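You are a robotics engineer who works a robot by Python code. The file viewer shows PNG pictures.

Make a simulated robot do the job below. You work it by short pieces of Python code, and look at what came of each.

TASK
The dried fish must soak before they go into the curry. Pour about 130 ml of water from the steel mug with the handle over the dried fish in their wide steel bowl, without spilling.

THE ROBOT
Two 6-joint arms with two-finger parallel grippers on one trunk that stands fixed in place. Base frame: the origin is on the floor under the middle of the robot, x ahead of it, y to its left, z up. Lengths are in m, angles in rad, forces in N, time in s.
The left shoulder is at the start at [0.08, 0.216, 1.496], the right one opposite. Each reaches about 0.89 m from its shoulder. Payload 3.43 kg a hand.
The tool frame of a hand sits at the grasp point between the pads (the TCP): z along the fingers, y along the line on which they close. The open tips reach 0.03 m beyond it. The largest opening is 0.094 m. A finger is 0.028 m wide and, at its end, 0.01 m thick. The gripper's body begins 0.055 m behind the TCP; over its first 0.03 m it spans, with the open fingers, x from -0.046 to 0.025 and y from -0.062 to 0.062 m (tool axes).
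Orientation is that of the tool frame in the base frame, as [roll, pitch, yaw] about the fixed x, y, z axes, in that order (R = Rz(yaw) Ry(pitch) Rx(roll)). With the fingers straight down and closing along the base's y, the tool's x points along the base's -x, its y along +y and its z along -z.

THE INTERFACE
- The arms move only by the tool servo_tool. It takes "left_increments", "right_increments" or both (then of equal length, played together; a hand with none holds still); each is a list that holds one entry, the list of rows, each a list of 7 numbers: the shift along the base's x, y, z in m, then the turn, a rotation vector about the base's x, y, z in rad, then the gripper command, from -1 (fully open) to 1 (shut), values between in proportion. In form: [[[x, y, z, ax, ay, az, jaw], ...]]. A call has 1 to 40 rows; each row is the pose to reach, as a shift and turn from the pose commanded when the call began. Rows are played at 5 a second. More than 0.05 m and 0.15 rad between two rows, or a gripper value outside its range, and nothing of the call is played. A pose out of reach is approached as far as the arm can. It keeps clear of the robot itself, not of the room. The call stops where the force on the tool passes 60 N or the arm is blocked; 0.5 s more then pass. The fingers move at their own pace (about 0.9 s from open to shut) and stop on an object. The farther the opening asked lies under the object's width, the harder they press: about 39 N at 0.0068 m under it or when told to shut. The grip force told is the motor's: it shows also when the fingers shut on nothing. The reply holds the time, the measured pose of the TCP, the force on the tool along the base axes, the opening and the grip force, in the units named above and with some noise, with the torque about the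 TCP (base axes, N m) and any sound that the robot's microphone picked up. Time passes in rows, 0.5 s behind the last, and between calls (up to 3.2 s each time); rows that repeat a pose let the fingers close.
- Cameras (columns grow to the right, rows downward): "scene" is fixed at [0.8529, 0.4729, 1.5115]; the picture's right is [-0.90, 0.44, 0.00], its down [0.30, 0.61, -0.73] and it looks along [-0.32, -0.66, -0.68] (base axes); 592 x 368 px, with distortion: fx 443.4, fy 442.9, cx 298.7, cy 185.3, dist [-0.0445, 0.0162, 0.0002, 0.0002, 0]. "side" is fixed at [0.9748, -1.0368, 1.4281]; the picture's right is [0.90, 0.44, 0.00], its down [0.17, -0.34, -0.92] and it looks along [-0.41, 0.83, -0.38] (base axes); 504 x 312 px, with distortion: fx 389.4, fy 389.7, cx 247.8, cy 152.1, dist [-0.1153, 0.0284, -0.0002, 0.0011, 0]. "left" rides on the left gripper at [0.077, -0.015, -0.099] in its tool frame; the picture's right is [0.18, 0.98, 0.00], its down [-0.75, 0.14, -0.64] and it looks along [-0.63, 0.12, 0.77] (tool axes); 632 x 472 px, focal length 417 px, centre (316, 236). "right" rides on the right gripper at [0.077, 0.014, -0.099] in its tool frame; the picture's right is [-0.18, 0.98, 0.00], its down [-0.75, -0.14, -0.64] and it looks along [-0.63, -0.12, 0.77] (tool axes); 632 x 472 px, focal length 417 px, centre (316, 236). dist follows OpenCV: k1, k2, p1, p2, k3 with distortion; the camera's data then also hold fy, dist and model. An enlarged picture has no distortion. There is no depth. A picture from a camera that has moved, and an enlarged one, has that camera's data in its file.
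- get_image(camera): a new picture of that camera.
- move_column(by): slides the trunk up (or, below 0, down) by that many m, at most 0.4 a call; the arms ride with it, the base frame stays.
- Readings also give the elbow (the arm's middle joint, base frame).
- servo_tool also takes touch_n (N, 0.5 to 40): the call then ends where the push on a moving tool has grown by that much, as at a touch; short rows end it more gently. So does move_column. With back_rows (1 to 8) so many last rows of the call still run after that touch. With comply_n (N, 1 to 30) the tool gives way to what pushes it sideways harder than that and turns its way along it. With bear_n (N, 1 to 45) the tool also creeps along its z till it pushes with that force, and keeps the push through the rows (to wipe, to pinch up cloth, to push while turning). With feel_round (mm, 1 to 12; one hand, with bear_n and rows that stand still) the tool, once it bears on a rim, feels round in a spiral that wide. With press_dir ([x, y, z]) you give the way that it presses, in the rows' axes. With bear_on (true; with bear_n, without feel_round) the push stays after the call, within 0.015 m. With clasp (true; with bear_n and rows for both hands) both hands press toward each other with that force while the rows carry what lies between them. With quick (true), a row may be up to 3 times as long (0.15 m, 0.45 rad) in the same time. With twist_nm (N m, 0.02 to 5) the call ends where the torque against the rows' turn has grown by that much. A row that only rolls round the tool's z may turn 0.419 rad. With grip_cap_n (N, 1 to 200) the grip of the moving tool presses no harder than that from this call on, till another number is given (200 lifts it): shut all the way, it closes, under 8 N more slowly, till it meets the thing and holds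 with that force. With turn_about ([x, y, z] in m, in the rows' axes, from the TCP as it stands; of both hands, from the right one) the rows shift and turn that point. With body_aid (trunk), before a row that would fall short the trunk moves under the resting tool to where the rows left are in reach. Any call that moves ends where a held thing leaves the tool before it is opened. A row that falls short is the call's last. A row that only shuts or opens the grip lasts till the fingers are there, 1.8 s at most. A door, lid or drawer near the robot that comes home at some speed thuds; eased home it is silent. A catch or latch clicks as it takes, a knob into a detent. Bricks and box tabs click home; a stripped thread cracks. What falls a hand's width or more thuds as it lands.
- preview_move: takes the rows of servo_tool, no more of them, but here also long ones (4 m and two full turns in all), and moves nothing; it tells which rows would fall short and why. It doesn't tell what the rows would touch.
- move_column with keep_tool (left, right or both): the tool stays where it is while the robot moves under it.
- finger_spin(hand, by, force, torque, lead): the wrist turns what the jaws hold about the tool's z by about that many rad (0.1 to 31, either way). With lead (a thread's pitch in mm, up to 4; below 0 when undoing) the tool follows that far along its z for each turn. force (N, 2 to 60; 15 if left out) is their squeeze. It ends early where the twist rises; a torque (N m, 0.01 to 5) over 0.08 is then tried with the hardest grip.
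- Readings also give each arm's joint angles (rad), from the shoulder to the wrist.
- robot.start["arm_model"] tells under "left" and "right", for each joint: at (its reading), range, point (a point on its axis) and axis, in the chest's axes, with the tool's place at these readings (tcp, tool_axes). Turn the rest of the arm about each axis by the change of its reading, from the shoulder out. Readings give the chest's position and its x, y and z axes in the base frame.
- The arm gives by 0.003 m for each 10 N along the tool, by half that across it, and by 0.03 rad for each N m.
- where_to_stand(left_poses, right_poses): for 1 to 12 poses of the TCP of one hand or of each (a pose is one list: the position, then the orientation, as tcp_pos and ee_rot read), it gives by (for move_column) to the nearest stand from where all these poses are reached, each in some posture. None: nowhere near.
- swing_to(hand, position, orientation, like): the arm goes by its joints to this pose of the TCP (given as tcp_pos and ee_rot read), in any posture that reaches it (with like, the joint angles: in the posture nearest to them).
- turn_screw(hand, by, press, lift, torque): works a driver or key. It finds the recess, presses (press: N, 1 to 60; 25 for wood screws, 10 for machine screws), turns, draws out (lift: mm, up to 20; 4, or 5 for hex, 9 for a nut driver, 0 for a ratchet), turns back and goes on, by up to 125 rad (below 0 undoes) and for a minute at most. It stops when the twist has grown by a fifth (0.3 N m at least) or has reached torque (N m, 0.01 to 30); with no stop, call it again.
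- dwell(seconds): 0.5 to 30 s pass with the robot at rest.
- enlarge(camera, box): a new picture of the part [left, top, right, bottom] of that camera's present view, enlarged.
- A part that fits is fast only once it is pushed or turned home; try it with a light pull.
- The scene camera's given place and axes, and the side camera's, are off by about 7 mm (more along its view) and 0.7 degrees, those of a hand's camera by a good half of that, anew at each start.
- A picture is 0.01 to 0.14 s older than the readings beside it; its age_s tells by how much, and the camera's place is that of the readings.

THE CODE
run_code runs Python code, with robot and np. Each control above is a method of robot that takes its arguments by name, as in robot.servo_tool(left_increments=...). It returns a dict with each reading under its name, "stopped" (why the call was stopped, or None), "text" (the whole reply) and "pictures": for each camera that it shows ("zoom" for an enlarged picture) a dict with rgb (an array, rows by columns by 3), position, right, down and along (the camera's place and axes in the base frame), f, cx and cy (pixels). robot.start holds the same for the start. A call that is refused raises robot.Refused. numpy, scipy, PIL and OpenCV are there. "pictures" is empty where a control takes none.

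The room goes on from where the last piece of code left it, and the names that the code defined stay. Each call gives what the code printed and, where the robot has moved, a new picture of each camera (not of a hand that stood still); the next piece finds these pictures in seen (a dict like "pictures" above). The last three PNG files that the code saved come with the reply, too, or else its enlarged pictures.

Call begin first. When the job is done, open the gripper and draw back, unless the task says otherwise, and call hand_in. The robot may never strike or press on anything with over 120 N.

Request:
begin()

```text
The code runs in /workdir/runs/start0.
t: 0.0
left_tcp_pos: [0.6106, 0.1863, 1.1029]
left_ee_rot: [-3.141, 0.005, 3.14]
left_contact_force: [0.6, 0.0, 0.0]
left_moment: [-0.01, 0.01, 0.03]
left_gripper_width: 0.0941
left_gripper_force: 0.1
left_joint angles: [-0.056, 0.569, 0.0, 1.431, 0.002, -1.995, 0.054]
left_elbow: [0.304, 0.2034, 1.2076]
right_tcp_pos: [0.5766, -0.2746, 1.0804]
right_ee_rot: [-3.14, 0.0, -3.139]
right_contact_force: [-0.5, 0.1, -0.9]
right_moment: [-0.03, 0.01, 0.0]
right_gripper_width: 0.0939
right_gripper_force: 0.1
right_joint angles: [0.12, 0.461, 0.0, 1.539, 0.0, -1.998, -0.122]
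right_elbow: [0.2714, -0.2376, 1.1874]
trunk travel left (down, up): [-0.827, 0.013]
chest position: [0.0002, -0.0007, 1.4955]
chest axes: [[1.0, -0.0002, -0.0003], [0.0002, 1.0, 0.0], [0.0003, 0.0, 1.0]]
at 0 s; pictures: scene, right, left, side
```

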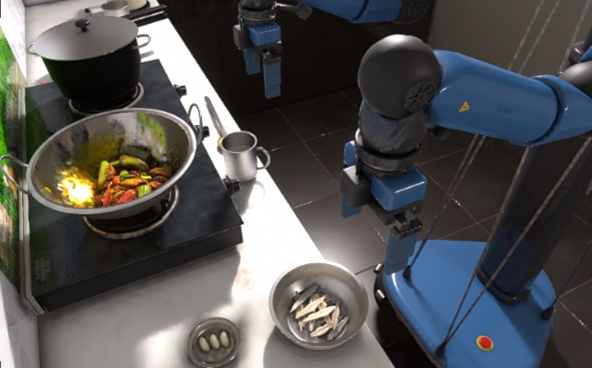

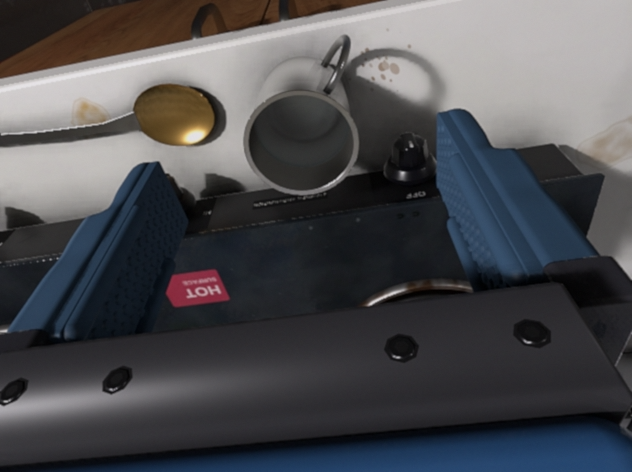

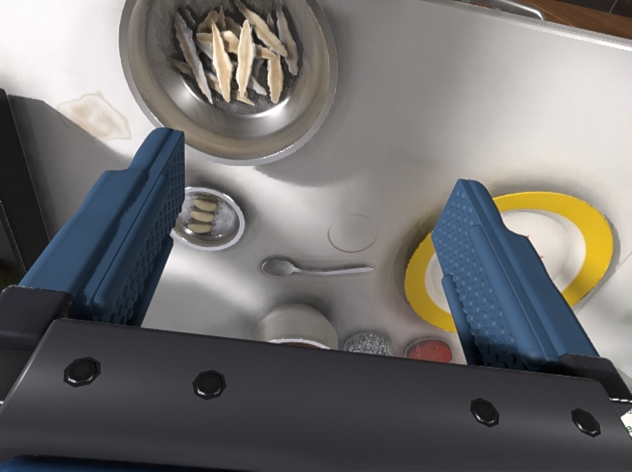

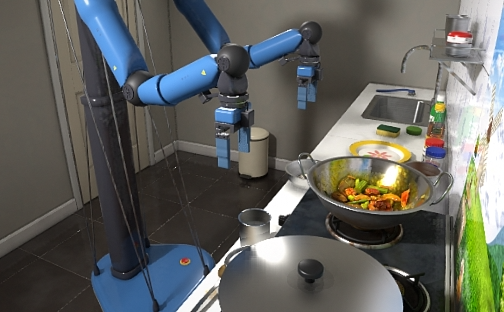

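```python
import json
print(robot.start.keys())
for k,v in robot.start['pictures'].items():
    print(k,{a:(b if a!='rgb' else b.shape) for a,b in v.items()})
print(robot.start['arm_model'])
z1=robot.enlarge(camera='scene',box=[195,110,295,200])
z2=robot.enlarge(camera='right',box=[220,20,400,210])
z3=robot.enlarge(camera='side',box=[220,190,300,260])
```

```text
dict_keys(['stopped', 'text', 't', 'left_tcp_pos', 'left_ee_rot', 'left_contact_force', 'left_moment', 'left_gripper_width', 'left_gripper_force', 'left_joint angles', 'left_elbow', 'right_tcp_pos', 'right_ee_rot', 'right_contact_force', 'right_moment', 'right_gripper_width', 'right_gripper_force', 'right_joint angles', 'right_elbow', 'trunk travel left (down, up)', 'chest position', 'chest axes', 'pictures', 'arm_model'])
scene {'position': array([0.8529, 0.4729, 1.5115]), 'right': array([-0.8982,  0.4396,  0.    ]), 'down': array([ 0.3006,  0.6142, -0.7297]), 'along': array([-0.3207, -0.6554, -0.6838]), 'f': 443.4, 'cx': 298.7, 'cy': 185.3, 'fy': 442.9, 'dist': array([-0.0445,  0.0162,  0.0002,  0.0002,  0.    ]), 'model': 'radial', 'age_s': 0.035, 'rgb': (368, 592, 3)}
right {'position': array([ 0.4975, -0.2602,  1.1808]), 'right': array([ 0.1849,  0.9828, -0.001 ]), 'down': array([ 0.7529, -0.141 ,  0.6428]), 'along': array([ 0.6316, -0.1196, -0.7661]), 'f': 417.1, 'cx': 316.0, 'cy': 236.0, 'age_s': 0.055, 'rgb': (472, 632, 3)}
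left {'position': array([0.5327, 0.1712, 1.2004]), 'right': array([-0.183 ,  0.9831, -0.0014]), 'down': array([0.7514, 0.1408, 0.6446]), 'along': array([ 0.634 ,  0.1169, -0.7645]), 'f': 417.1, 'cx': 316.0, 'cy': 236.0, 'age_s': 0.041, 'rgb': (472, 632, 3)}
side {'position': array([ 0.9748, -1.0368,  1.4281]), 'right': array([0.8989, 0.4381, 0.    ]), 'down': array([ 0.1666, -0.3418, -0.9249]), 'along': array([-0.4052,  0.8314, -0.3803]), 'f': 389.4, 'cx': 247.8, 'cy': 152.1, 'fy': 389.7, 'dist': array([-0.1153,  0.0284, -0.0002,  0.0011,  0.    ]), 'model': 'radial', 'age_s': 0.036, 'rgb': (312, 504, 3)}
{'left': {'at': [-0.0555, 0.5681, 0.0, 1.43065, 0.00105, -1.99578, 0.0548], 'range': [[-1.8675, 1.8675], [-1.15192, 2.16421], [0.0, 0.0], [0.03491, 2.56563], [-2.86234, 2.86234], [-2.00713, 2.00713], [-3.00197, 3.00197]], 'point': [[0.0795, 0.2157, 0.1021], [0.0796, 0.2157, 0.0002], [0.138, 0.2124, -0.0914], [0.3055, 0.2031, -0.2853], [0.4132, 0.1971, -0.2768], [0.6093, 0.1862, -0.1871], [0.6095, 0.1861, -0.2571]], 'axis': [[-0.0003, 0.0, 1.0], [-0.0555, -0.9985, 0.0], [0.0, 0.0, 0.0], [-0.0555, -0.9985, 0.0], [-0.9083, 0.0505, -0.4153], [-0.0559, -0.9984, 0.0009], [-0.0032, 0.0011, 1.0]], 'slides': [False, False, False, False, False, False, False], 'tcp': [0.61, 0.186, -0.3921], 'tool_axes': [[-1.0, 0.0011, -0.0032], [0.0011, 1.0, -0.0011], [0.0032, -0.0011, -1.0]]}, 'right': {'at': [0.12043, 0.46147, 0.0, 1.53938, 0.0007, -1.99893, -0.12147], 'range': [[-1.8675, 1.8675], [-1.15192, 2.16421], [0.0, 0.0], [0.03491, 2.56563], [-2.86234, 2.86234], [-2.00713, 2.00713], [-3.00197, 3.00197]], 'point': [[0.0795, -0.2156, 0.1021], [0.0796, -0.2156, 0.0002], [0.1276, -0.2214, -0.0971], [0.2727, -0.239, -0.3078], [0.3798, -0.2519, -0.299], [0.5746, -0.2755, -0.2089], [0.5747, -0.2755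, -0.2789]], 'axis': [[0.0003, 0.0, -1.0], [-0.1202, -0.9927, 0.0], [0.0, 0.0, 0.0], [-0.1202, -0.9927, 0.0], [0.9023, -0.1093, 0.4171], [-0.1199, -0.9928, -0.0006], [0.0023, 0.0004, -1.0]], 'slides': [False, False, False, False, False, False, False], 'tcp': [0.5751, -0.2755, -0.4139], 'tool_axes': [[-1.0, -0.0012, -0.0023], [-0.0012, 1.0, 0.0003], [0.0023, 0.0004, -1.0]]}}
at 0 s; pictures: 002_zoom.png, 003_zoom.png, 004_zoom.png
```

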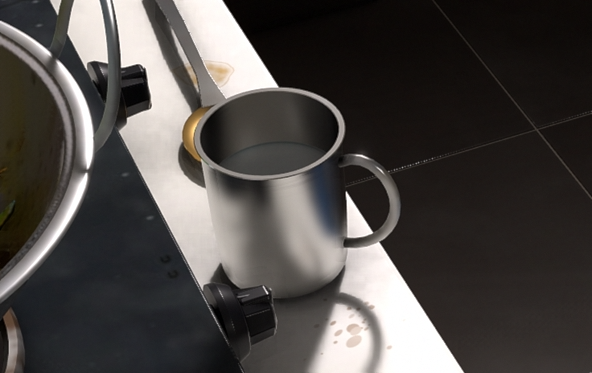

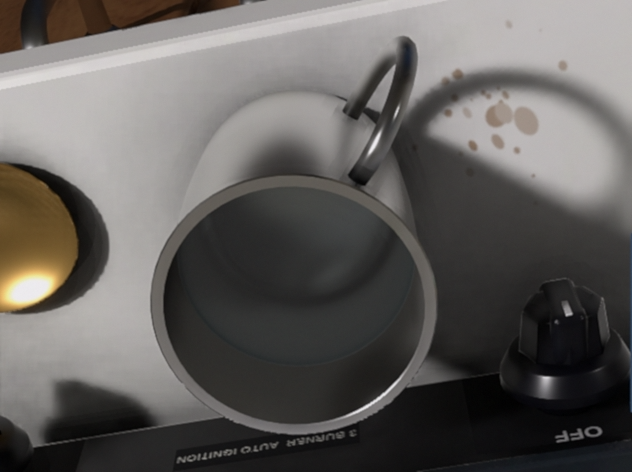

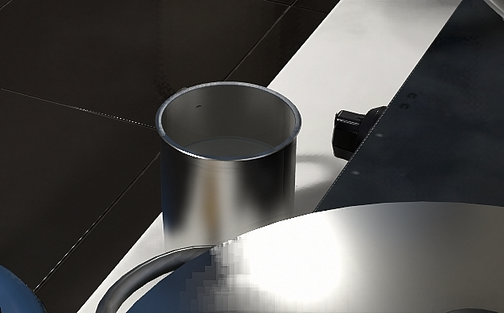

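```python
import cv2
from PIL import Image
from scipy.optimize import least_squares
from scipy.spatial.transform import Rotation as Rot
def ray(p,u,v):
    if 'dist' in p and p.get('dist') is not None:
        K=np.array([[p['f'],0,p['cx']],[0,p.get('fy',p['f']),p['cy']],[0,0,1.]])
        xy=cv2.undistortPoints(np.array([[[u,v]]],float),K,np.array(p['dist'],float))[0,0]
    else:
        xy=[(u-p['cx'])/p['f'],(v-p['cy'])/p.get('fy',p['f'])]
    d=np.array(p['along'])+xy[0]*np.array(p['right'])+xy[1]*np.array(p['down'])
    return np.array(p['position']),d/np.linalg.norm(d)
def onz(p,u,v,z):
    o,d=ray(p,u,v); return o+d*(z-o[2])/d[2]
def proj(p,X):
    X=np.atleast_2d(X)-np.array(p['position'])
    x=X@p['right']/(X@p['along']); y=X@p['down']/(X@p['along'])
    if 'dist' in p and p.get('dist') is not None:
        k1,k2,p1,p2,k3=p['dist']; r2=x*x+y*y; s=1+k1*r2+k2*r2**2+k3*r2**3
        x,y=x*s+2*p1*x*y+p2*(r2+2*x*x), y*s+p1*(r2+2*y*y)+2*p2*x*y
    return np.c_[x*p['f']+p['cx'],y*p.get('fy',p['f'])+p['cy']]
def tri(obs):
    A=np.zeros((3,3));b=np.zeros(3)
    for p,u,v in obs:
        o,d=ray(p,u,v);M=np.eye(3)-np.outer(d,d);A+=M;b+=M@o
    X=np.linalg.solve(A,b)
    return X,[np.linalg.norm(np.cross(X-ray(p,u,v)[0],ray(p,u,v)[1])) for p,u,v in obs]
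Z1,Z2,Z3=[z['pictures']['zoom'] for z in (z1,z2,z3)]
for z in (Z1,Z2,Z3): print({a:(b if a!='rgb' else b.shape) for a,b in z.items()})
print(tri([(Z1,270,132),(Z2,294,300),(Z3,229,120)]))
S0=robot.start['pictures']
zb1=robot.enlarge(camera='scene',box=[250,245,390,360])
zb2=robot.enlarge(camera='left',box=[100,0,360,190])
```

```text
{'position': array([0.8529, 0.4729, 1.5115]), 'right': array([-0.8982,  0.4396,  0.    ]), 'down': array([ 0.3006,  0.6142, -0.7297]), 'along': array([-0.3207, -0.6554, -0.6838]), 'f': 1829.0, 'cx': 518.3, 'cy': 312.1, 'age_s': 0.035, 'rgb': (373, 592, 3)}
{'position': array([ 0.4975, -0.2602,  1.1808]), 'right': array([ 0.1849,  0.9828, -0.001 ]), 'down': array([ 0.7529, -0.141 ,  0.6428]), 'along': array([ 0.6316, -0.1196, -0.7661]), 'f': 1036.0, 'cx': 330.9, 'cy': 536.6, 'age_s': 0.055, 'rgb': (472, 632, 3)}
{'position': array([ 0.9748, -1.0368,  1.4281]), 'right': array([0.8989, 0.4381, 0.    ]), 'down': array([ 0.1666, -0.3418, -0.9249]), 'along': array([-0.4052,  0.8314, -0.3803]), 'f': 1714.1, 'cx': 197.8, 'cy': -167.1, 'age_s': 0.036, 'rgb': (313, 504, 3)}
(array([ 0.62936513, -0.29118727,  0.91401929]), [np.float64(0.00430158049327085), np.float64(0.00474666468756502), np.float64(0.003216193658305264)])
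at 0 s; pictures: 005_zoom.png, 006_zoom.png
```

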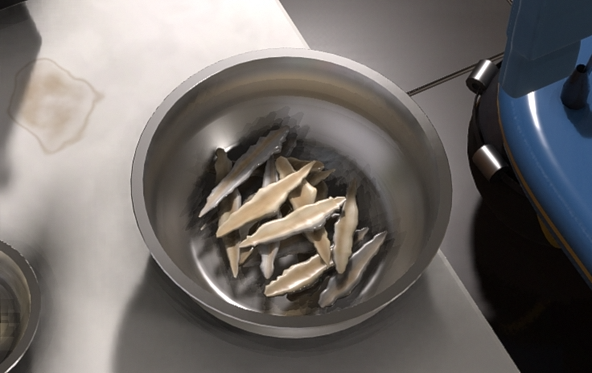

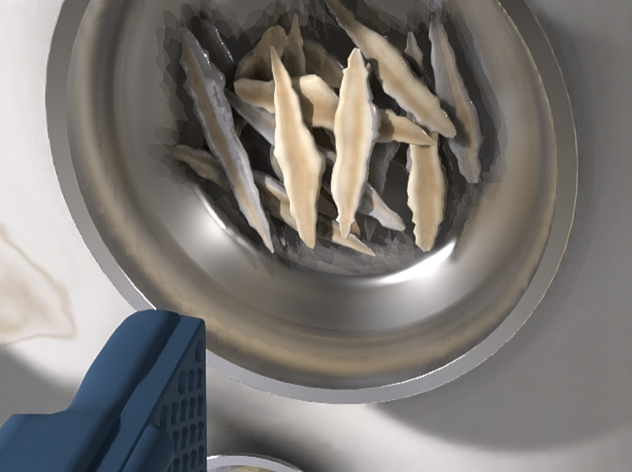

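```python
ZB1,ZB2=[z['pictures']['zoom'] for z in (zb1,zb2)]
def fitcirc(obs,x0,shift=False):
    def res(x):
        r=[]
        for p,pts in obs:
            for u,v in pts:
                X=onz(p,u,v,x[2]); r.append(np.hypot(X[0]-x[0],X[1]-x[1])-x[3])
        return np.array(r)
    s=least_squares(res,x0); return s.x,np.round(s.fun*1000,1)
mo=[(Z1,[(194,138),(345,122),(275,87),(262,179)]),(Z2,[(151,303),(437,305),(292,175),(297,436)]),(Z3,[(155,124),(301,118),(235,81),(225,161)])]
print(fitcirc(mo,[.63,-.29,.91,.04]))
for o in mo:
    for z in (0.905,0.915,0.925):
        P=np.array([onz(o[0],u,v,z) for u,v in o[1]])
        s=least_squares(lambda x:np.hypot(P[:,0]-x[0],P[:,1]-x[1])-x[2],[.63,-.29,.04]);print(z,s.x.round(4),s.fun.round(4))
bo=[(ZB1,[(131,190),(452,190),(285,48),(300,327),(160,265),(415,103)]),(ZB2,[(45,100),(578,180),(350,404),(130,303),(520,315),(530,8)])]
print(fitcirc(bo,[.6,.1,.87,.08]))
def circ(c,r,n=100):
    a=np.linspace(0,2*np.pi,n);return np.c_[c[0]+r*np.cos(a),c[1]+r*np.sin(a),np.full(n,c[2])]
def save(img,name): Image.fromarray(np.asarray(img).astype(np.uint8)).save(name)
def overlay(p,curves,name,s=2):
    im=cv2.resize(np.ascontiguousarray(p['rgb']).astype(np.uint8),None,fx=s,fy=s,interpolation=cv2.INTER_CUBIC)
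    cols=[(255,0,0),(0,255,0),(0,128,255),(255,255,0),(255,0,255),(0,255,255)]
    for i,c in enumerate(curves):
        uv=(proj(p,c)+.5)*s-.5
        for q in uv: cv2.circle(im,(int(round(q[0])),int(round(q[1]))),1,cols[i%6],-1)
    save(im,name)
save(cv2.resize(S0['scene']['rgb'],None,fx=2.5,fy=2.5,interpolation=cv2.INTER_CUBIC),'a.png')
save(cv2.resize(S0['side']['rgb'],None,fx=2.5,fy=2.5,interpolation=cv2.INTER_CUBIC),'b.png')
```

```text
(array([ 0.63139935, -0.28928768,  0.91551995,  0.04081686]), array([-3.2,  2.4, -6.1,  4.8,  6.2, -7.4, -3.8,  4.8,  1.8, -1.6,  4. ,
       -1.9]))
0.905 [ 0.6264 -0.2961  0.0408] [ 0.0001  0.0001 -0.0001 -0.0001]
0.915 [ 0.6301 -0.2834  0.0401] [ 0.0001  0.0001 -0.0001 -0.0001]
0.925 [ 0.6339 -0.2707  0.0395] [ 0.0001  0.0001 -0.0001 -0.0001]
0.905 [ 0.6398 -0.2982  0.0422] [-0.0002 -0.0002  0.0002  0.0001]
0.915 [ 0.6347 -0.2969  0.0407] [-0.0001 -0.0001  0.0002  0.0001]
0.925 [ 0.6295 -0.2955  0.0391] [-0.0001 -0.0001  0.0002  0.0001]
0.905 [ 0.6212 -0.2719  0.0423] [-0.0005 -0.0005  0.0005  0.0005]
0.915 [ 0.6279 -0.2866  0.0415] [-0.0005 -0.0005  0.0005  0.0005]
0.925 [ 0.6347 -0.3012  0.0407] [-0.0005 -0.0005  0.0004  0.0005]
(array([0.64927934, 0.12734952, 0.88144651, 0.08072738]), array([-0.8,  2.1, -1.1,  1. ,  0.1,  0.6, -0.3, -0.3,  1.7,  0.7, -2.2,
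       -1.5]))
at 0 s; pictures: a.png, b.png
```

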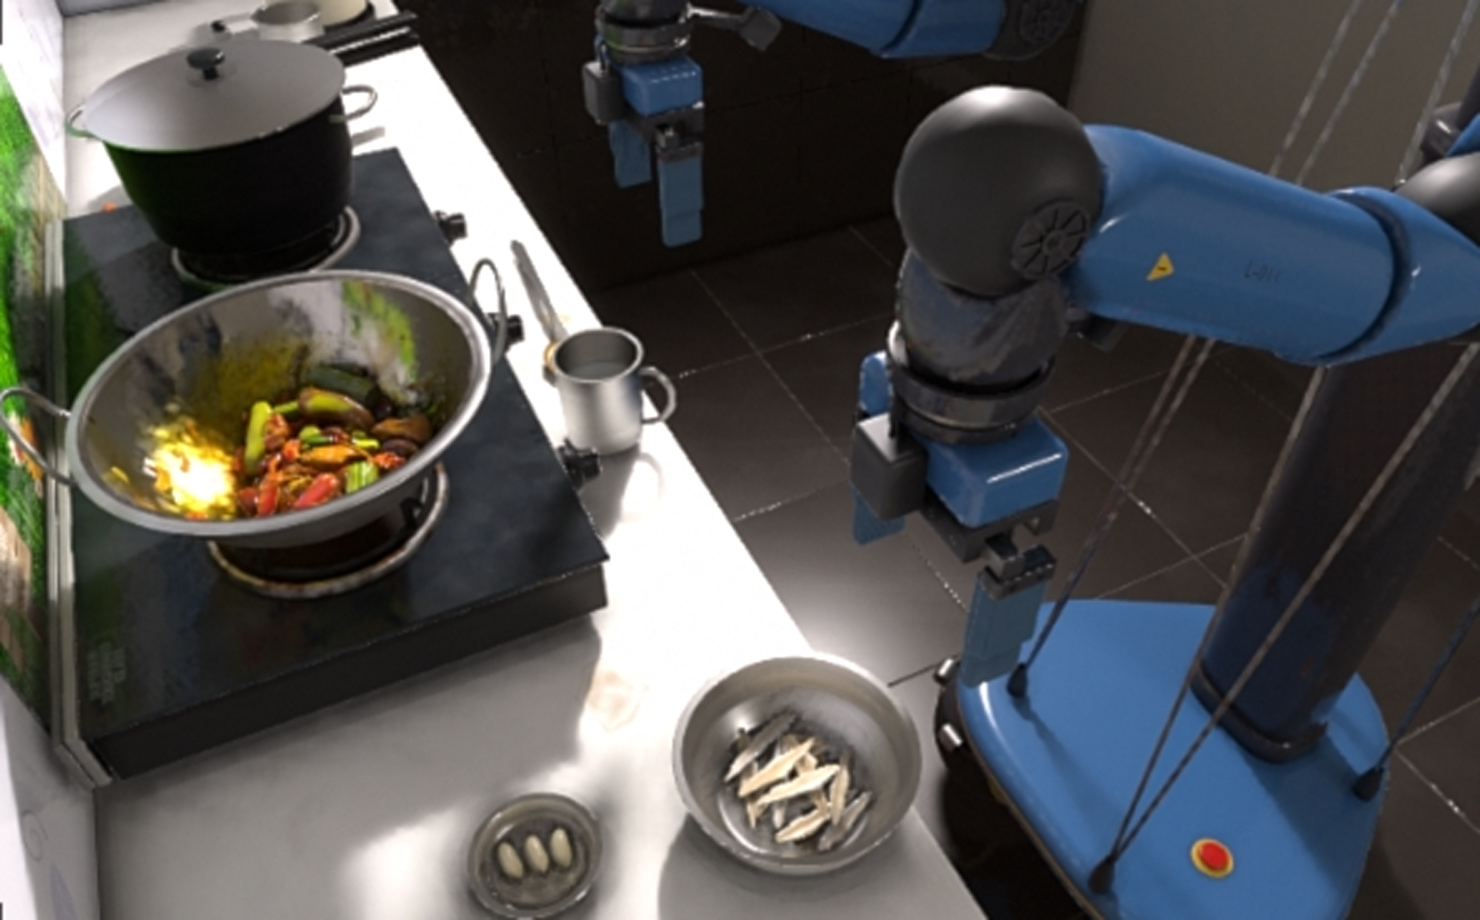

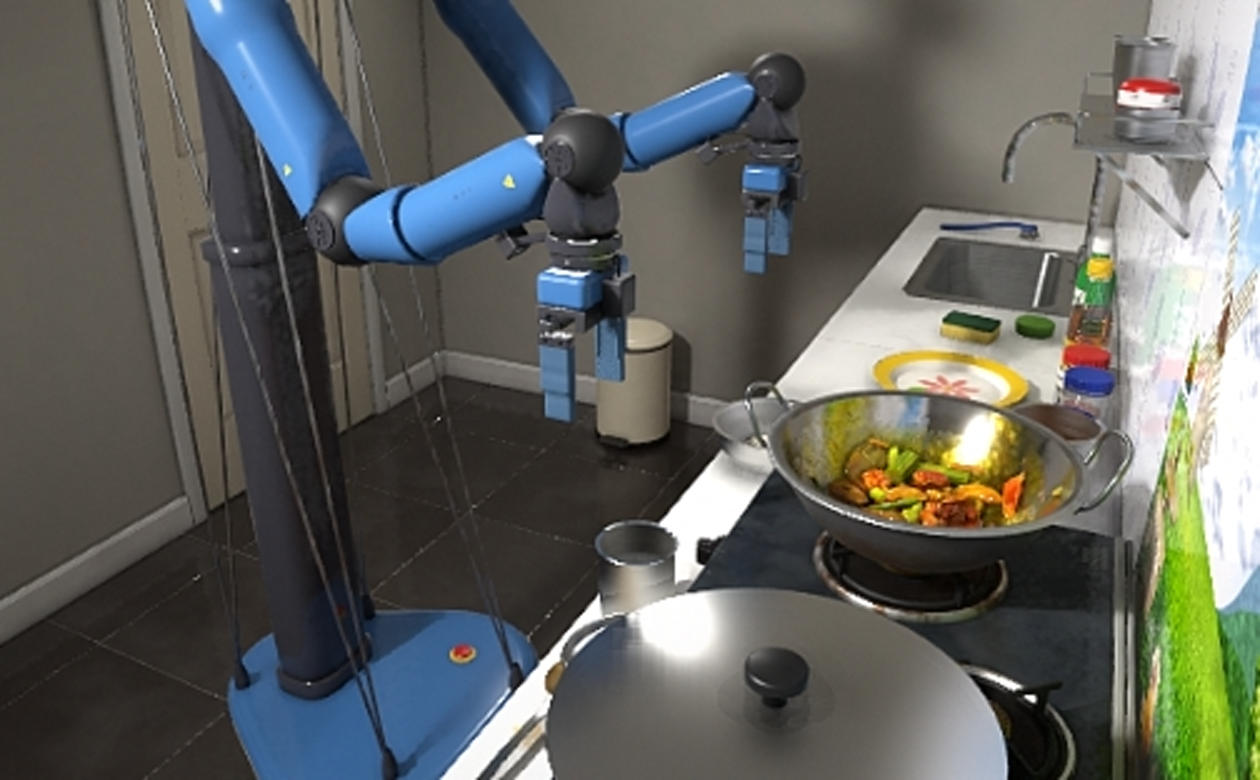

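```python
sc,sd,rc,lc=S0['scene'],S0['side'],S0['right'],S0['left']
print('wok handle top',tri([(sc,484/2.5,260/2.5),(sd,760/2.5,383/2.5)]))
print('wok rim',fitcirc([(sc,[(70/2.5,440/2.5),(490/2.5,350/2.5),(330/2.5,270/2.5),(220/2.5,535/2.5)]),(sd,[(770/2.5,440/2.5),(1092/2.5,480/2.5),(910/2.5,392/2.5),(950/2.5,540/2.5)])],[.85,-.25,1.0,.15]))
print('stove corner',tri([(sc,607/2.5,558/2.5),(rc,603,175),(sd,775/2.5,472/2.5)]))
print('knob',tri([(Z1,270,310),(Z2,568,295),(Z3,336,130)]))
print('handle top root',tri([(Z1,343,161),(Z2,358,180)]))
print('handle low root',tri([(Z1,346,242),(Z2,351,112)]))
for z in (0.81,0.82,0.83):
    print(z,'edge R',onz(rc,0,80,z).round(3),onz(rc,400,8,z).round(3),'scene',onz(sc,600/2.5,310/2.5,z).round(3),onz(sc,800/2.5,630/2.5,z).round(3),'left',onz(lc,440,3,z).round(3),onz(lc,630,45,z).round(3))
r=robot.dwell(seconds=10);print(r['text'])
```

```text
wok handle top (array([ 0.72381789, -0.21819599,  1.07712252]), [np.float64(0.0007009320392745263), np.float64(0.0007009320392743421)])
wok rim (array([ 0.88000013, -0.20285811,  1.02906503,  0.14435652]), array([-5.6, -1.7, -1. , -0.9, -2.1,  1.5,  4.7,  5.2]))
stove corner (array([ 0.70425606, -0.0692756 ,  0.90333907]), [np.float64(0.00431461397736265), np.float64(0.005286902420685728), np.float64(0.00472963790929239)])
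knob (array([ 0.66458545, -0.20813682,  0.86899536]), [np.float64(0.005285313626264494), np.float64(0.005594237786150443), np.float64(0.004230061786951918)])
handle top root (array([ 0.60083252, -0.27007019,  0.8968269 ]), [np.float64(0.005738386899541613), np.float64(0.005738386899541732)])
handle low root (array([ 0.60193115, -0.27172733,  0.83739879]), [np.float64(0.005060399688510912), np.float64(0.005060399688510873)])
0.81 edge R [ 0.575 -0.559  0.81 ] [ 0.583 -0.209  0.81 ] scene [ 0.56  -0.489  0.81 ] [ 0.571 -0.006  0.81 ] left [0.588 0.286 0.81 ] [0.589 0.463 0.81 ]
0.82 edge R [ 0.573 -0.551  0.82 ] [ 0.581 -0.21   0.82 ] scene [ 0.564 -0.475  0.82 ] [0.575 0.001 0.82 ] left [0.587 0.283 0.82 ] [0.587 0.455 0.82 ]
0.83 edge R [ 0.571 -0.543  0.83 ] [ 0.578 -0.211  0.83 ] scene [ 0.568 -0.462  0.83 ] [0.579 0.008 0.83 ] left [0.585 0.28  0.83 ] [0.586 0.448 0.83 ]
t: 10.0
left_tcp_pos: [0.6106, 0.1864, 1.1029]
left_ee_rot: [-3.141, 0.005, 3.14]
left_contact_force: [-0.4, 0.0, 0.0]
left_mean force: [-0.04, 0.0, 0.03]
left_moment: [-0.02, -0.02, -0.01]
left_gripper_width: 0.0941
left_gripper_force: 0.0
left_joint angles: [-0.056, 0.569, 0.0, 1.431, 0.002, -1.995, 0.054]
left_elbow: [0.304, 0.2034, 1.2076]
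right_tcp_pos: [0.5767, -0.2745, 1.0804]
right_ee_rot: [-3.14, 0.0, -3.139]
right_contact_force: [-0.8, 1.5, -0.8]
right_mean force: [0.05, -0.03, -0.01]
right_moment: [-0.01, 0.0, 0.0]
right_gripper_width: 0.0939
right_gripper_force: 0.1
right_joint angles: [0.12, 0.461, 0.0, 1.539, 0.0, -1.998, -0.122]
right_elbow: [0.2714, -0.2376, 1.1874]
trunk travel left (down, up): [-0.827, 0.013]
chest position: [0.0002, -0.0007, 1.4955]
chest axes: [[1.0, 0.0, -0.0003], [0.0, 1.0, 0.0], [0.0003, 0.0, 1.0]]
at 10 s; pictures: scene, side
```

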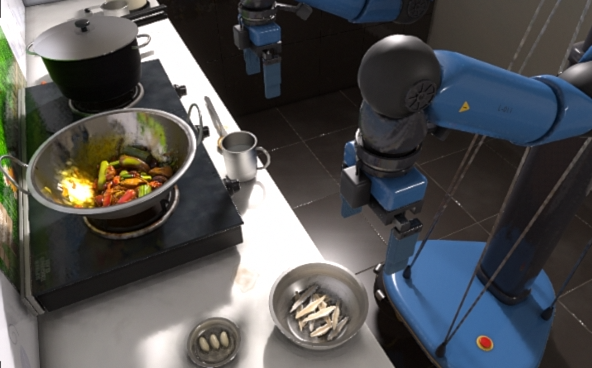

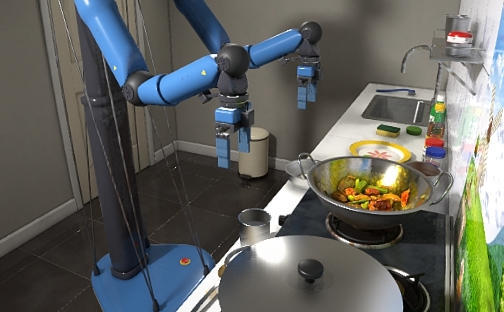

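```python
def Rof(rpy): return Rot.from_euler('xyz',rpy)
cmd={h:[np.array(r[h+'_tcp_pos'],float),Rof(r[h+'_ee_rot'])] for h in ('left','right')}
jaw={'left':-1.,'right':-1.}
last=r
def brief(r,h):
    print('t',r['t'],'stopped',r['stopped'],'|',h,np.round(r[h+'_tcp_pos'],4),np.round(r[h+'_ee_rot'],3),'F',r[h+'_contact_force'],'mean',r.get(h+'_mean force'),'M',r[h+'_moment'],'w',r[h+'_gripper_width'],r[h+'_gripper_force'],'q',r[h+'_joint angles'],'chest',r['chest position'][2])
    for l in r['text'].split('\n'):
        if any(k in l.lower() for k in ('sound','heard','short','stop','microphone')): print('  !',l)
def rows_for(h,poses,j=None):
    p0,R0=cmd[h]; j=jaw[h] if j is None else j
    return [[*map(float,p-p0),*map(float,(R*R0.inv()).as_rotvec()),float(j)] for p,R in poses]
def play(h,poses,j=None,quiet=False,**kw):
    global last
    if j is not None: jaw[h]=j
    for i in range(0,len(poses),40):
        ch=poses[i:i+40]
        r=robot.servo_tool(**{h+'_increments':[rows_for(h,ch)]},**kw); last=r
        if r['stopped']:
            cmd[h]=[np.array(r[h+'_tcp_pos'],float),Rof(r[h+'_ee_rot'])]; brief(r,h); return r
        cmd[h]=[np.array(ch[-1][0],float),ch[-1][1]]
    if not quiet: brief(r,h)
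    return r
def line(h,p,R=None,v=0.02,w=0.08,n=None,frm=None):
    p0,R0=frm or cmd[h]; R=R0 if R is None else R; p=np.array(p,float)
    rv=(R*R0.inv()).as_rotvec()
    if n is None: n=int(max(2,np.ceil(1.57*max(np.linalg.norm(p-p0)/v,np.linalg.norm(rv)/w))))
    s=(1-np.cos(np.pi*np.arange(1,n+1)/n))/2
    return [(p0+(p-p0)*k,Rot.from_rotvec(rv*k)*R0) for k in s]
def toolR(yaw,pitch):
    # fingers point along yaw, pitched down by pitch (deg); camera underneath / on the robot's side
    return Rot.from_euler('z',yaw,degrees=True)*Rot.from_euler('y',pitch-90,degrees=True)*Rot.from_matrix(np.diag([-1.,1,-1]))
print(toolR(0,45).as_matrix().round(2))
r=play('right',line('right',[0.615,-0.295,1.0],toolR(0,90)))
p=robot.get_image(camera='right')['pictures']['right']
uv=proj(p,[0.634,-0.295,0.90])[0];print(uv)
ZA=robot.enlarge(camera='right',box=[int(uv[0]-150),max(0,int(uv[1]-150)),int(uv[0]+150),int(uv[1]+110)])['pictures']['zoom']
```

```text
[[-0.71  0.    0.71]
 [ 0.    1.    0.  ]
 [-0.71  0.   -0.71]]
t 12.0 stopped None | right [ 0.6146 -0.2965  0.9997] [-3.14   0.    -3.141] F [-1.1, 0.6, -0.2] mean None M [0.0, 0.01, 0.03] w 0.0939 0.0 q [0.15, 0.546, 0.0, 1.143, 0.0, -1.688, -0.15] chest 1.4955
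[325.31771784 132.86197433]
at 12 s; pictures: scene, right, side, 011_zoom.png
```

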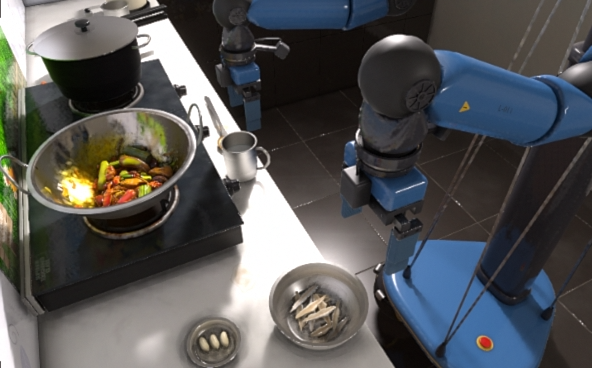

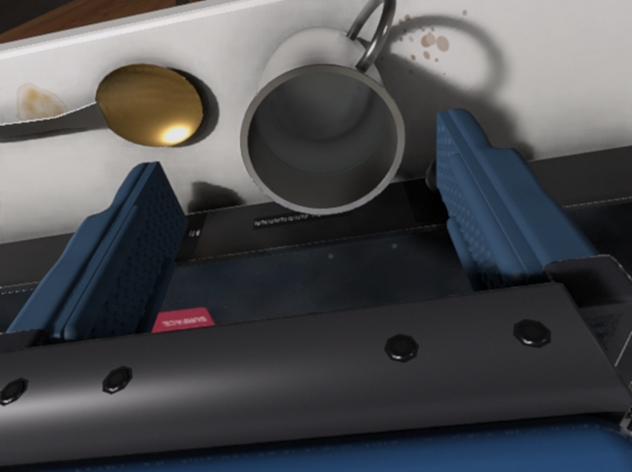

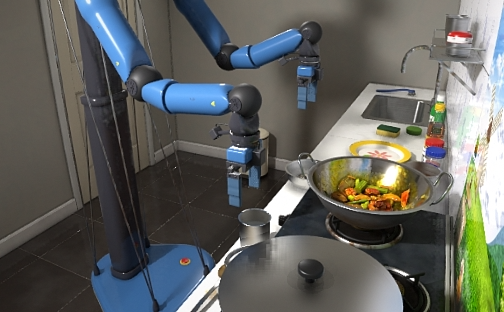

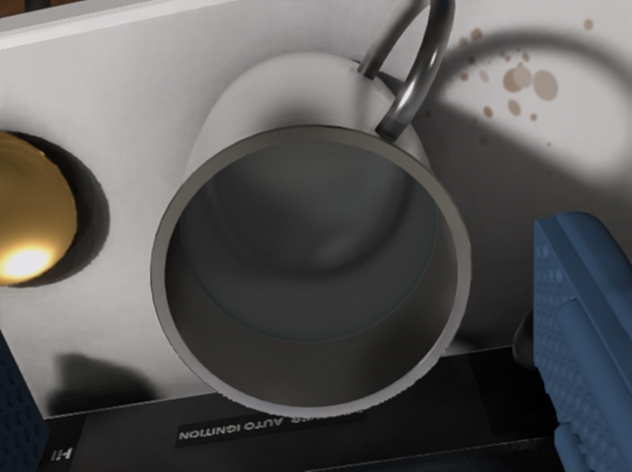

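```python
print(fitcirc([(Z2,[(151,303),(437,305),(292,175),(297,436)]),(ZA,[(150,272),(472,268),(310,125),(312,419)])],[.63,-.29,.91,.04]))
print(fitcirc([(Z2,[(163,303),(424,305),(292,186),(297,423)]),(ZA,[(165,272),(457,268),(310,139),(312,406)])],[.63,-.29,.91,.04]))
print('handle root top',tri([(ZA,387,133),(Z2,358,180)]))
print('handle root low',tri([(ZA,367,73),(Z2,351,112)]))
print('stain',tri([(ZA,545,85),(Z2,526,120)]),tri([(ZA,588,24),(Z2,563,65)]))
# FK / IK from the arm model
AM=robot.start['arm_model']
def fk(h,q,chest=1.4955,full=False):
    m=AM[h];T=np.eye(4);pts=[]
    for i in range(7):
        a=np.array(m['axis'][i]);pt=np.array(m['point'][i])
        pts.append(T[:3,:3]@pt+T[:3,3]+[0,0,chest])
        if np.linalg.norm(a)<.5: continue
        R=Rot.from_rotvec(a/np.linalg.norm(a)*(q[i]-m['at'][i])).as_matrix()
        M=np.eye(4);M[:3,:3]=R;M[:3,3]=pt-R@pt;T=T@M
    p=T[:3,:3]@m['tcp']+T[:3,3]+[0,0,chest]
    R=Rot.from_matrix(T[:3,:3]@np.array(m['tool_axes']).T)
    return (p,R,pts) if full else (p,R)
def ik(h,p,R,q0,chest=1.4955):
    idx=[0,1,3,4,5,6];rg=np.array(AM[h]['range'])[idx]
    def f(x):
        q=np.zeros(7);q[idx]=x;pp,RR=fk(h,q,chest)
        return np.r_[pp-p,0.2*(RR*R.inv()).as_rotvec()]
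    s=least_squares(f,np.clip(np.array(q0)[idx],rg[:,0]+1e-3,rg[:,1]-1e-3),bounds=(rg[:,0],rg[:,1]))
    q=np.zeros(7);q[idx]=s.x;return q,np.linalg.norm(s.fun)
print(fk('right',last['right_joint angles'])[0])
q0=last['right_joint angles']
for ch in (1.4955,1.40,1.30,1.2):
  for yaw in (-30,-20):
    q,e=ik('right',np.array([0.63,-0.295,0.885]),toolR(yaw,45),q0,ch);print(ch,yaw,q.round(2),round(e,4),fk('right',q,ch,True)[2][3].round(2))
```

```text
(array([ 0.63479905, -0.29689114,  0.91503727,  0.04064948]), array([-0.1, -0.1,  0.3, -0. , -0.1, -0.2,  0. ,  0.3]))
(array([ 0.6340552 , -0.29682417,  0.91478827,  0.03692015]), array([ 0.1, -0. ,  0.3, -0.2, -0.3, -0.1, -0.1,  0.3]))
handle root top (array([ 0.60356093, -0.27293297,  0.90332452]), [np.float64(3.713240783905593e-05), np.float64(3.713240783882843e-05)])
handle root low (array([ 0.6068978 , -0.27416102,  0.83753097]), [np.float64(0.0005618466553955599), np.float64(0.0005618466553953196)])
stain (array([ 0.62612845, -0.21699897,  0.81951829]), [np.float64(0.0004110779821612818), np.float64(0.00041107798216120434)]) (array([ 0.61072115, -0.20375086,  0.81873149]), [np.float64(0.00029175462068036683), np.float64(0.00029175462068022783)])
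[ 0.61343441 -0.29634588  1.00104765]
1.4955 -30 [ 0.02  0.27  0.    1.02 -0.6  -0.65  0.87] 0.0 [ 0.21 -0.22  1.16]
1.4955 -20 [ 0.07  0.23  0.    1.06 -0.37 -0.56  0.52] 0.0 [ 0.2  -0.22  1.15]
1.4 -30 [ 0.02  0.19  0.    1.43 -0.44 -0.95  0.64] 0.0 [ 0.19 -0.22  1.05]
1.4 -20 [ 0.07  0.16  0.    1.46 -0.25 -0.88  0.36] 0.0 [ 0.18 -0.22  1.05]
1.3 -30 [ 0.02  0.22  0.    1.71 -0.37 -1.23  0.5 ] 0.0 [ 0.19 -0.22  0.95]
1.3 -20 [ 0.07  0.19  0.    1.74 -0.21 -1.18  0.28] 0.0 [ 0.18 -0.22  0.95]
1.2 -30 [ 0.02  0.32  0.    1.9  -0.35 -1.5   0.4 ] 0.0 [ 0.23 -0.22  0.87]
1.2 -20 [ 0.07  0.3   0.    1.93 -0.2  -1.47  0.22] 0.0 [ 0.22 -0.23  0.86]
at 12 s; pictures: none, as the robot has not moved
```

```python
MC=np.array([0.6345,-0.2969]);ZR=0.915;RO=0.0406;RI=0.0369;ZC=0.819
def oncyl(p,u,v,c,rr):
    o,d=ray(p,u,v);a=d[0]**2+d[1]**2;e=o[:2]-c;b=2*e@d[:2];cc=e@e-rr*rr
    t=(-b+np.sqrt(b*b-4*a*cc))/(2*a);return o+t*d
print('water',oncyl(ZA,315,342,np.array([.6341,-.2968]),RI),oncyl(Z2,300,366,np.array([.6341,-.2968]),RI),oncyl(Z1,275,142,np.array([.6301,-.2834]),0.0364))
print('stove top edge',tri([(ZA,300,300),(Z2,300,300)])[0]*0, onz(seen['right'],320,238,0.903),onz(seen['right'],320,238,0.895),onz(rc,320,218,0.903),onz(rc,320,218,0.895))
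def vol(th,r=RI,H=0.092):
    x=np.linspace(-r,r,2001);hh=np.clip(H-(r-x)*np.tan(np.radians(th)),0,None)
    return np.trapezoid(hh*2*np.sqrt(np.clip(r*r-x*x,0,None)),x)*1e6
print([(t,round(vol(t))) for t in range(30,85,5)])
BC=np.array([0.6493,0.1273]);BZ=0.8814;BR=0.0807
def pourpose(A,beta,th,lip,phi=45,hg=0.885,d=0.005):
    u=np.array([np.cos(np.radians(A)),np.sin(np.radians(A)),0]);ps=np.radians(A-beta);f=np.array([np.cos(ps),np.sin(ps),0])
    Rt=Rot.from_rotvec(np.cross([0,0,1],u)*np.radians(th))
    off=-RO*u-d*f+np.array([0,0,hg-ZR])
    return lip+Rt.apply(off),Rt*toolR(A-beta,phi)
for ch in (1.4955,1.35,1.25):
  for A,beta in [(30,0),(45,30),(60,30),(60,45),(75,45),(90,45),(0,-30),(0,-45),(-20,-45)]:
    out=[];q=np.array([-.5,.5,0,1.2,0,-1,0])
    for th in (0,40,55,70,80):
        u=np.array([np.cos(np.radians(A)),np.sin(np.radians(A))])
        lip=np.r_[BC-0.03*u,0.95 if th>30 else 1.0]
        p,R=pourpose(A,beta,th,lip);q,e=ik('right',p,R,q,ch);out.append((th,round(e,3)))
        if th==70:q70=q.round(2)
    print(ch,A,beta,[float(o[1]) for o in out],q70)
```

```text
water [ 0.67070123 -0.30148613  0.88140683] [ 0.67039021 -0.3034806   0.88056991] [ 0.61790061 -0.31769482  0.87990835]
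stove top edge [ 0. -0.  0.] [ 0.70161706 -0.31004851  0.903     ] [ 0.70831815 -0.31119218  0.895     ] [ 0.70777272 -0.2966253   0.903     ] [ 0.71382809 -0.29767427  0.895     ]
[(30, 302), (35, 283), (40, 261), (45, 236), (50, 205), (55, 170), (60, 135), (65, 102), (70, 73), (75, 48), (80, 26)]
1.4955 30 0 [0.0, 0.0, 0.011, 0.048, 0.075] [-0.54  1.01  0.    0.22  0.01 -1.5   0.02]
1.4955 45 30 [0.0, 0.0, 0.015, 0.049, 0.074] [-0.66  0.99  0.    0.22 -0.42 -1.48  0.22]
1.4955 60 30 [0.0, 0.0, 0.005, 0.037, 0.06] [-0.65  0.97  0.    0.22 -0.52 -1.4   0.01]
1.4955 60 45 [0.0, 0.0, 0.012, 0.042, 0.064] [-0.7   0.95  0.    0.22 -0.68 -1.41  0.25]
1.4955 75 45 [0.0, 0.0, 0.0, 0.026, 0.045] [-0.69  0.93  0.    0.22 -0.78 -1.29  0.08]
1.4955 90 45 [0.0, 0.0, 0.0, 0.011, 0.027] [-0.67  0.91  0.    0.22 -0.85 -1.14 -0.09]
1.4955 0 -30 [0.0, 0.0, 0.004, 0.035, 0.058] [-0.43  0.97  0.    0.22  0.53 -1.39  0.02]
1.4955 0 -45 [0.0, 0.0, 0.01, 0.04, 0.061] [-0.38  0.94  0.    0.22  0.7  -1.39 -0.23]
1.4955 -20 -45 [0.0, 0.0, 0.0, 0.019, 0.037] [-0.4   0.92  0.    0.22  0.82 -1.22 -0.  ]
1.35 30 0 [0.0, 0.0, 0.0, 0.012, 0.04] [-0.54  1.21  0.    0.22  0.01 -1.82  0.02]
1.35 45 30 [0.0, 0.0, 0.0, 0.011, 0.036] [-0.66  1.18  0.    0.22 -0.43 -1.79  0.15]
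1.35 60 30 [0.0, 0.0, 0.0, 0.0, 0.021] [-0.66  1.07  0.    0.42 -0.54 -1.8  -0.14]
1.35 60 45 [0.0, 0.0, 0.0, 0.0, 0.022] [-0.71  1.14  0.    0.22 -0.7  -1.71  0.14]
1.35 75 45 [0.0, 0.0, 0.0, 0.0, 0.001] [-0.7   0.86  0.    0.77 -0.78 -1.74 -0.26]
1.35 90 45 [0.0, 0.0, 0.0, 0.0, 0.0] [-0.67  0.75  0.    0.99 -0.77 -1.61 -0.53]
1.35 0 -30 [0.0, 0.0, 0.0, 0.0, 0.019] [-0.43  1.04  0.    0.49  0.55 -1.81  0.19]
1.35 0 -45 [0.0, 0.0, 0.0, 0.0, 0.019] [-0.38  1.04  0.    0.43  0.72 -1.77 -0.04]
1.35 -20 -45 [0.0, 0.0, 0.0, 0.0, 0.0] [-0.4   0.8   0.    0.89  0.78 -1.68  0.39]
1.25 30 0 [0.0, 0.015, 0.035, 0.001, 0.028] [-0.54  1.35  0.    0.22  0.01 -2.01  0.02]
1.25 45 30 [0.0, 0.003, 0.027, 0.004, 0.021] [-0.66  1.28  0.    0.29 -0.47 -2.01  0.06]
1.25 60 30 [0.0, 0.0, 0.012, 0.012, 0.005] [-0.66  1.14  0.    0.58 -0.59 -2.01 -0.27]
1.25 60 45 [0.0, 0.0, 0.0, 0.006, 0.003] [-0.71  1.05  0.    0.71 -0.79 -2.01 -0.15]
1.25 75 45 [0.0, 0.0, 0.0, 0.0, 0.0] [-0.7   0.9   0.    1.01 -0.83 -1.93 -0.47]
1.25 90 45 [0.0, 0.0, 0.0, 0.0, 0.0] [-0.67  0.82  0.    1.18 -0.8  -1.79 -0.72]
1.25 0 -30 [0.0, 0.0, 0.009, 0.012, 0.003] [-0.43  1.11  0.    0.64  0.61 -2.01  0.32]
1.25 0 -45 [0.0, 0.0, 0.0, 0.004, 0.0] [-0.38  1.01  0.    0.78  0.8  -2.01  0.21]
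1.25 -20 -45 [0.0, 0.0, 0.0, 0.0, 0.0] [-0.4   0.86  0.    1.1   0.82 -1.87  0.59]
at 12 s; pictures: none, as the robot has not moved
```

```python
GY=-26.;GP=45.
RG=toolR(GY,GP);zg=RG.apply([0,0,1]);fg=np.array([np.cos(np.radians(GY)),np.sin(np.radians(GY)),0])
PG=np.r_[MC,0.885]-0.004*fg
pre=PG-0.13*zg;print(pre)
r=play('right',line('right',pre+[0,0,0.01],RG))
for yaw,pit,P in [(-60,70,[0.58,0.34,1.06]),(-70,70,[0.60,0.34,1.06]),(-50,65,[0.57,0.33,1.05])]:
    for ch in (1.4955,1.35):
        q,e=ik('left',np.array(P),toolR(yaw,pit),last['left_joint angles'],ch)
        R=toolR(yaw,pit);cam=dict(position=np.array(P)+R.apply([0.077,-0.015,-0.099]),right=R.apply([.18,.98,0]),down=R.apply([-.75,.14,-.64]),along=R.apply([-.63,.12,.77]),f=417,cx=316,cy=236)
        print(yaw,pit,ch,q.round(2),round(e,3),proj(cam,[[*BC,0.85],[BC[0],BC[1]-0.03,0.95],[BC[0],BC[1]-0.07,1.0]]).round().tolist())
```

```text
[ 0.54828419 -0.25484974  0.97692388]
t 15.8 stopped None | right [ 0.5484 -0.2565  0.988 ] [3.134 0.784 2.683] F [-0.1, -0.8, -0.3] mean None M [0.02, 0.04, -0.01] w 0.0939 0.0 q [-0.066, -0.052, 0.0, 1.74, -0.422, -1.014, 0.62] chest 1.4955
-60 70 1.4955 [ 0.38  0.44  0.    1.46  0.36 -1.83 -1.32] 0.0 [[247.0, 152.0], [214.0, 250.0], [184.0, 311.0]]
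-60 70 1.35 [ 0.39  0.53  0.    1.72  0.45 -2.01 -1.17] 0.038 [[247.0, 152.0], [214.0, 250.0], [184.0, 311.0]]
-70 70 1.4955 [ 0.37  0.53  0.    1.31  0.36 -1.83 -1.49] 0.0 [[267.0, 154.0], [241.0, 253.0], [218.0, 316.0]]
-70 70 1.35 [ 0.38  0.61  0.    1.57  0.45 -2.01 -1.34] 0.039 [[267.0, 154.0], [241.0, 253.0], [218.0, 316.0]]
-50 65 1.4955 [ 0.39  0.35  0.    1.55  0.42 -1.75 -1.16] 0.0 [[224.0, 120.0], [183.0, 222.0], [146.0, 284.0]]
-50 65 1.35 [ 0.4   0.47  0.    1.81  0.5  -2.01 -0.98] 0.02 [[224.0, 120.0], [183.0, 222.0], [146.0, 284.0]]
at 16 s; pictures: scene, right, side
```

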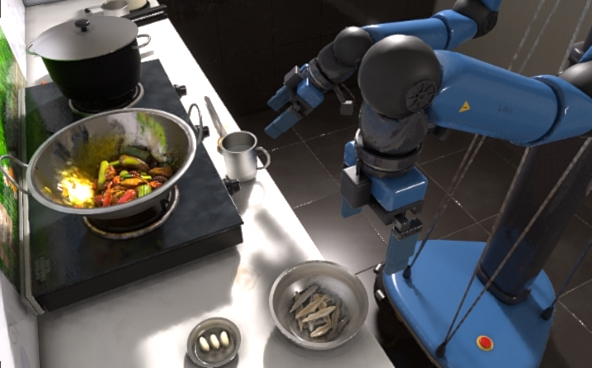

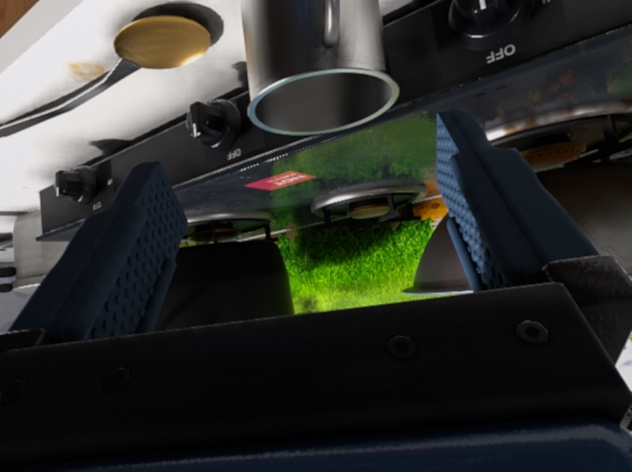

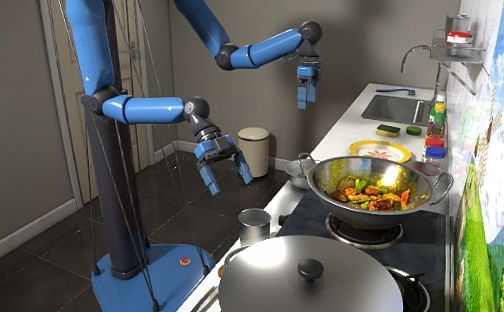

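```python
PRE1=seen['right']
P=np.array([0.57,0.35,1.125]);R=toolR(-63,66)
print(ik('left',P,R,last['left_joint angles']))
r=play('left',line('left',P,R))
LV1=robot.get_image(camera='left')['pictures']['left']
r=robot.move_column(by=-0.135,keep_tool='right');last=r
brief(r,'right');brief(r,'left')
for h in cmd: cmd[h]=[np.array(r[h+'_tcp_pos'],float),Rof(r[h+'_ee_rot'])]
```

```text
(array([ 0.4322293 ,  0.48464265,  0.        ,  1.58563984,  0.46547976,
       -2.00712945, -1.31837719]), np.float64(0.00036070783085004815))
t 20.5 stopped None | left [0.5715 0.3491 1.1227] [3.14  0.418 2.043] F [0.4, -0.4, -0.4] mean None M [-0.02, 0.0, -0.01] w 0.0941 0.0 q [0.429, 0.483, 0.0, 1.59, 0.463, -2.007, -1.314] chest 1.4955
t 23.1 stopped None | right [ 0.5489 -0.2557  0.9889] [3.134 0.785 2.683] F [0.7, -0.5, 0.3] mean None M [-0.04, -0.02, 0.02] w 0.0939 0.0 q [-0.066, 0.03, 0.0, 2.089, -0.36, -1.412, 0.447] chest 1.3616
t 23.1 stopped None | left [0.5703 0.3487 0.9902] [3.14  0.416 2.046] F [-0.2, 0.5, 0.6] mean None M [0.03, -0.01, -0.02] w 0.0941 0.1 q [0.429, 0.482, 0.0, 1.593, 0.463, -2.009, -1.312] chest 1.3616
at 23 s; pictures: scene, left, side
```

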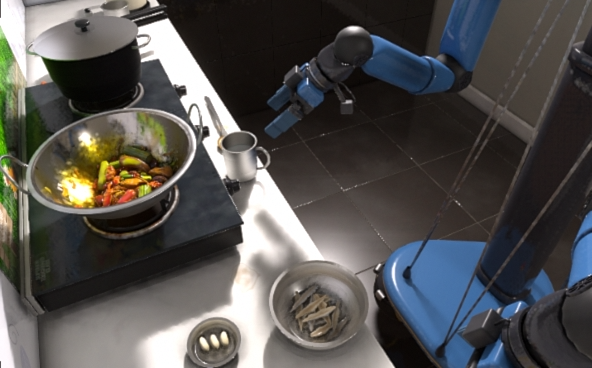

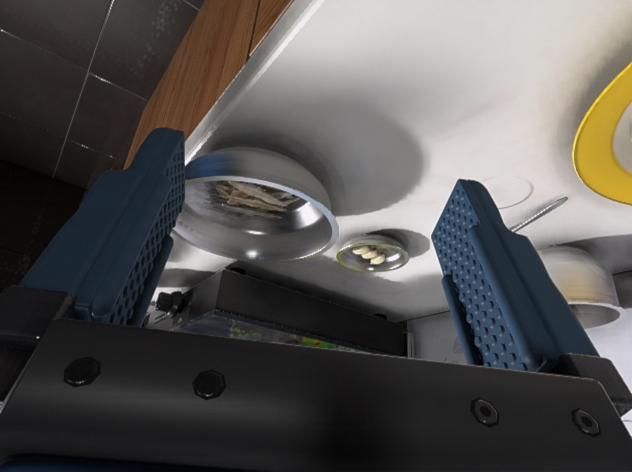

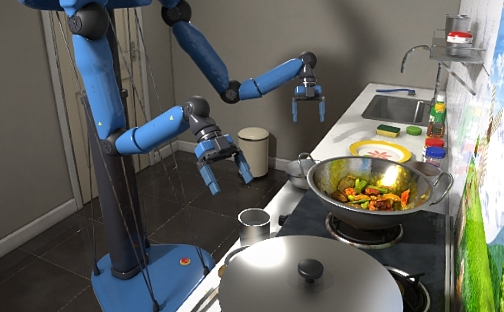

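```python
LV2=seen['left']
r=play('left',line('left',[0.585,0.33,1.03],toolR(-70,58)))
LV3=robot.get_image(camera='left')['pictures']['left']
overlay(LV1,[circ([*BC,BZ],BR)],'a.png')
overlay(LV3,[circ([*BC,BZ],BR)],'b.png')
overlay(PRE1,[circ([*MC,ZR],RO),circ([*MC,0.87],0.039)],'c.png')
```

```text
t 23.7 stopped None | left [0.5739 0.3469 0.9942] [3.137 0.435 2.027] F [0.0, -0.8, 0.4] mean None M [-0.01, -0.01, 0.0] w 0.0941 0.1 q [0.429, 0.49, 0.0, 1.585, 0.483, -2.009, -1.321] chest 1.3617
  ! left hand out of reach, approached as far as the arm can: row 2 (row 2: joint 5 at its end (1 is at the shoulder); short by 0.017 m and 0.07 rad)
at 24 s; pictures: scene, left, side, a.png, b.png, c.png
```

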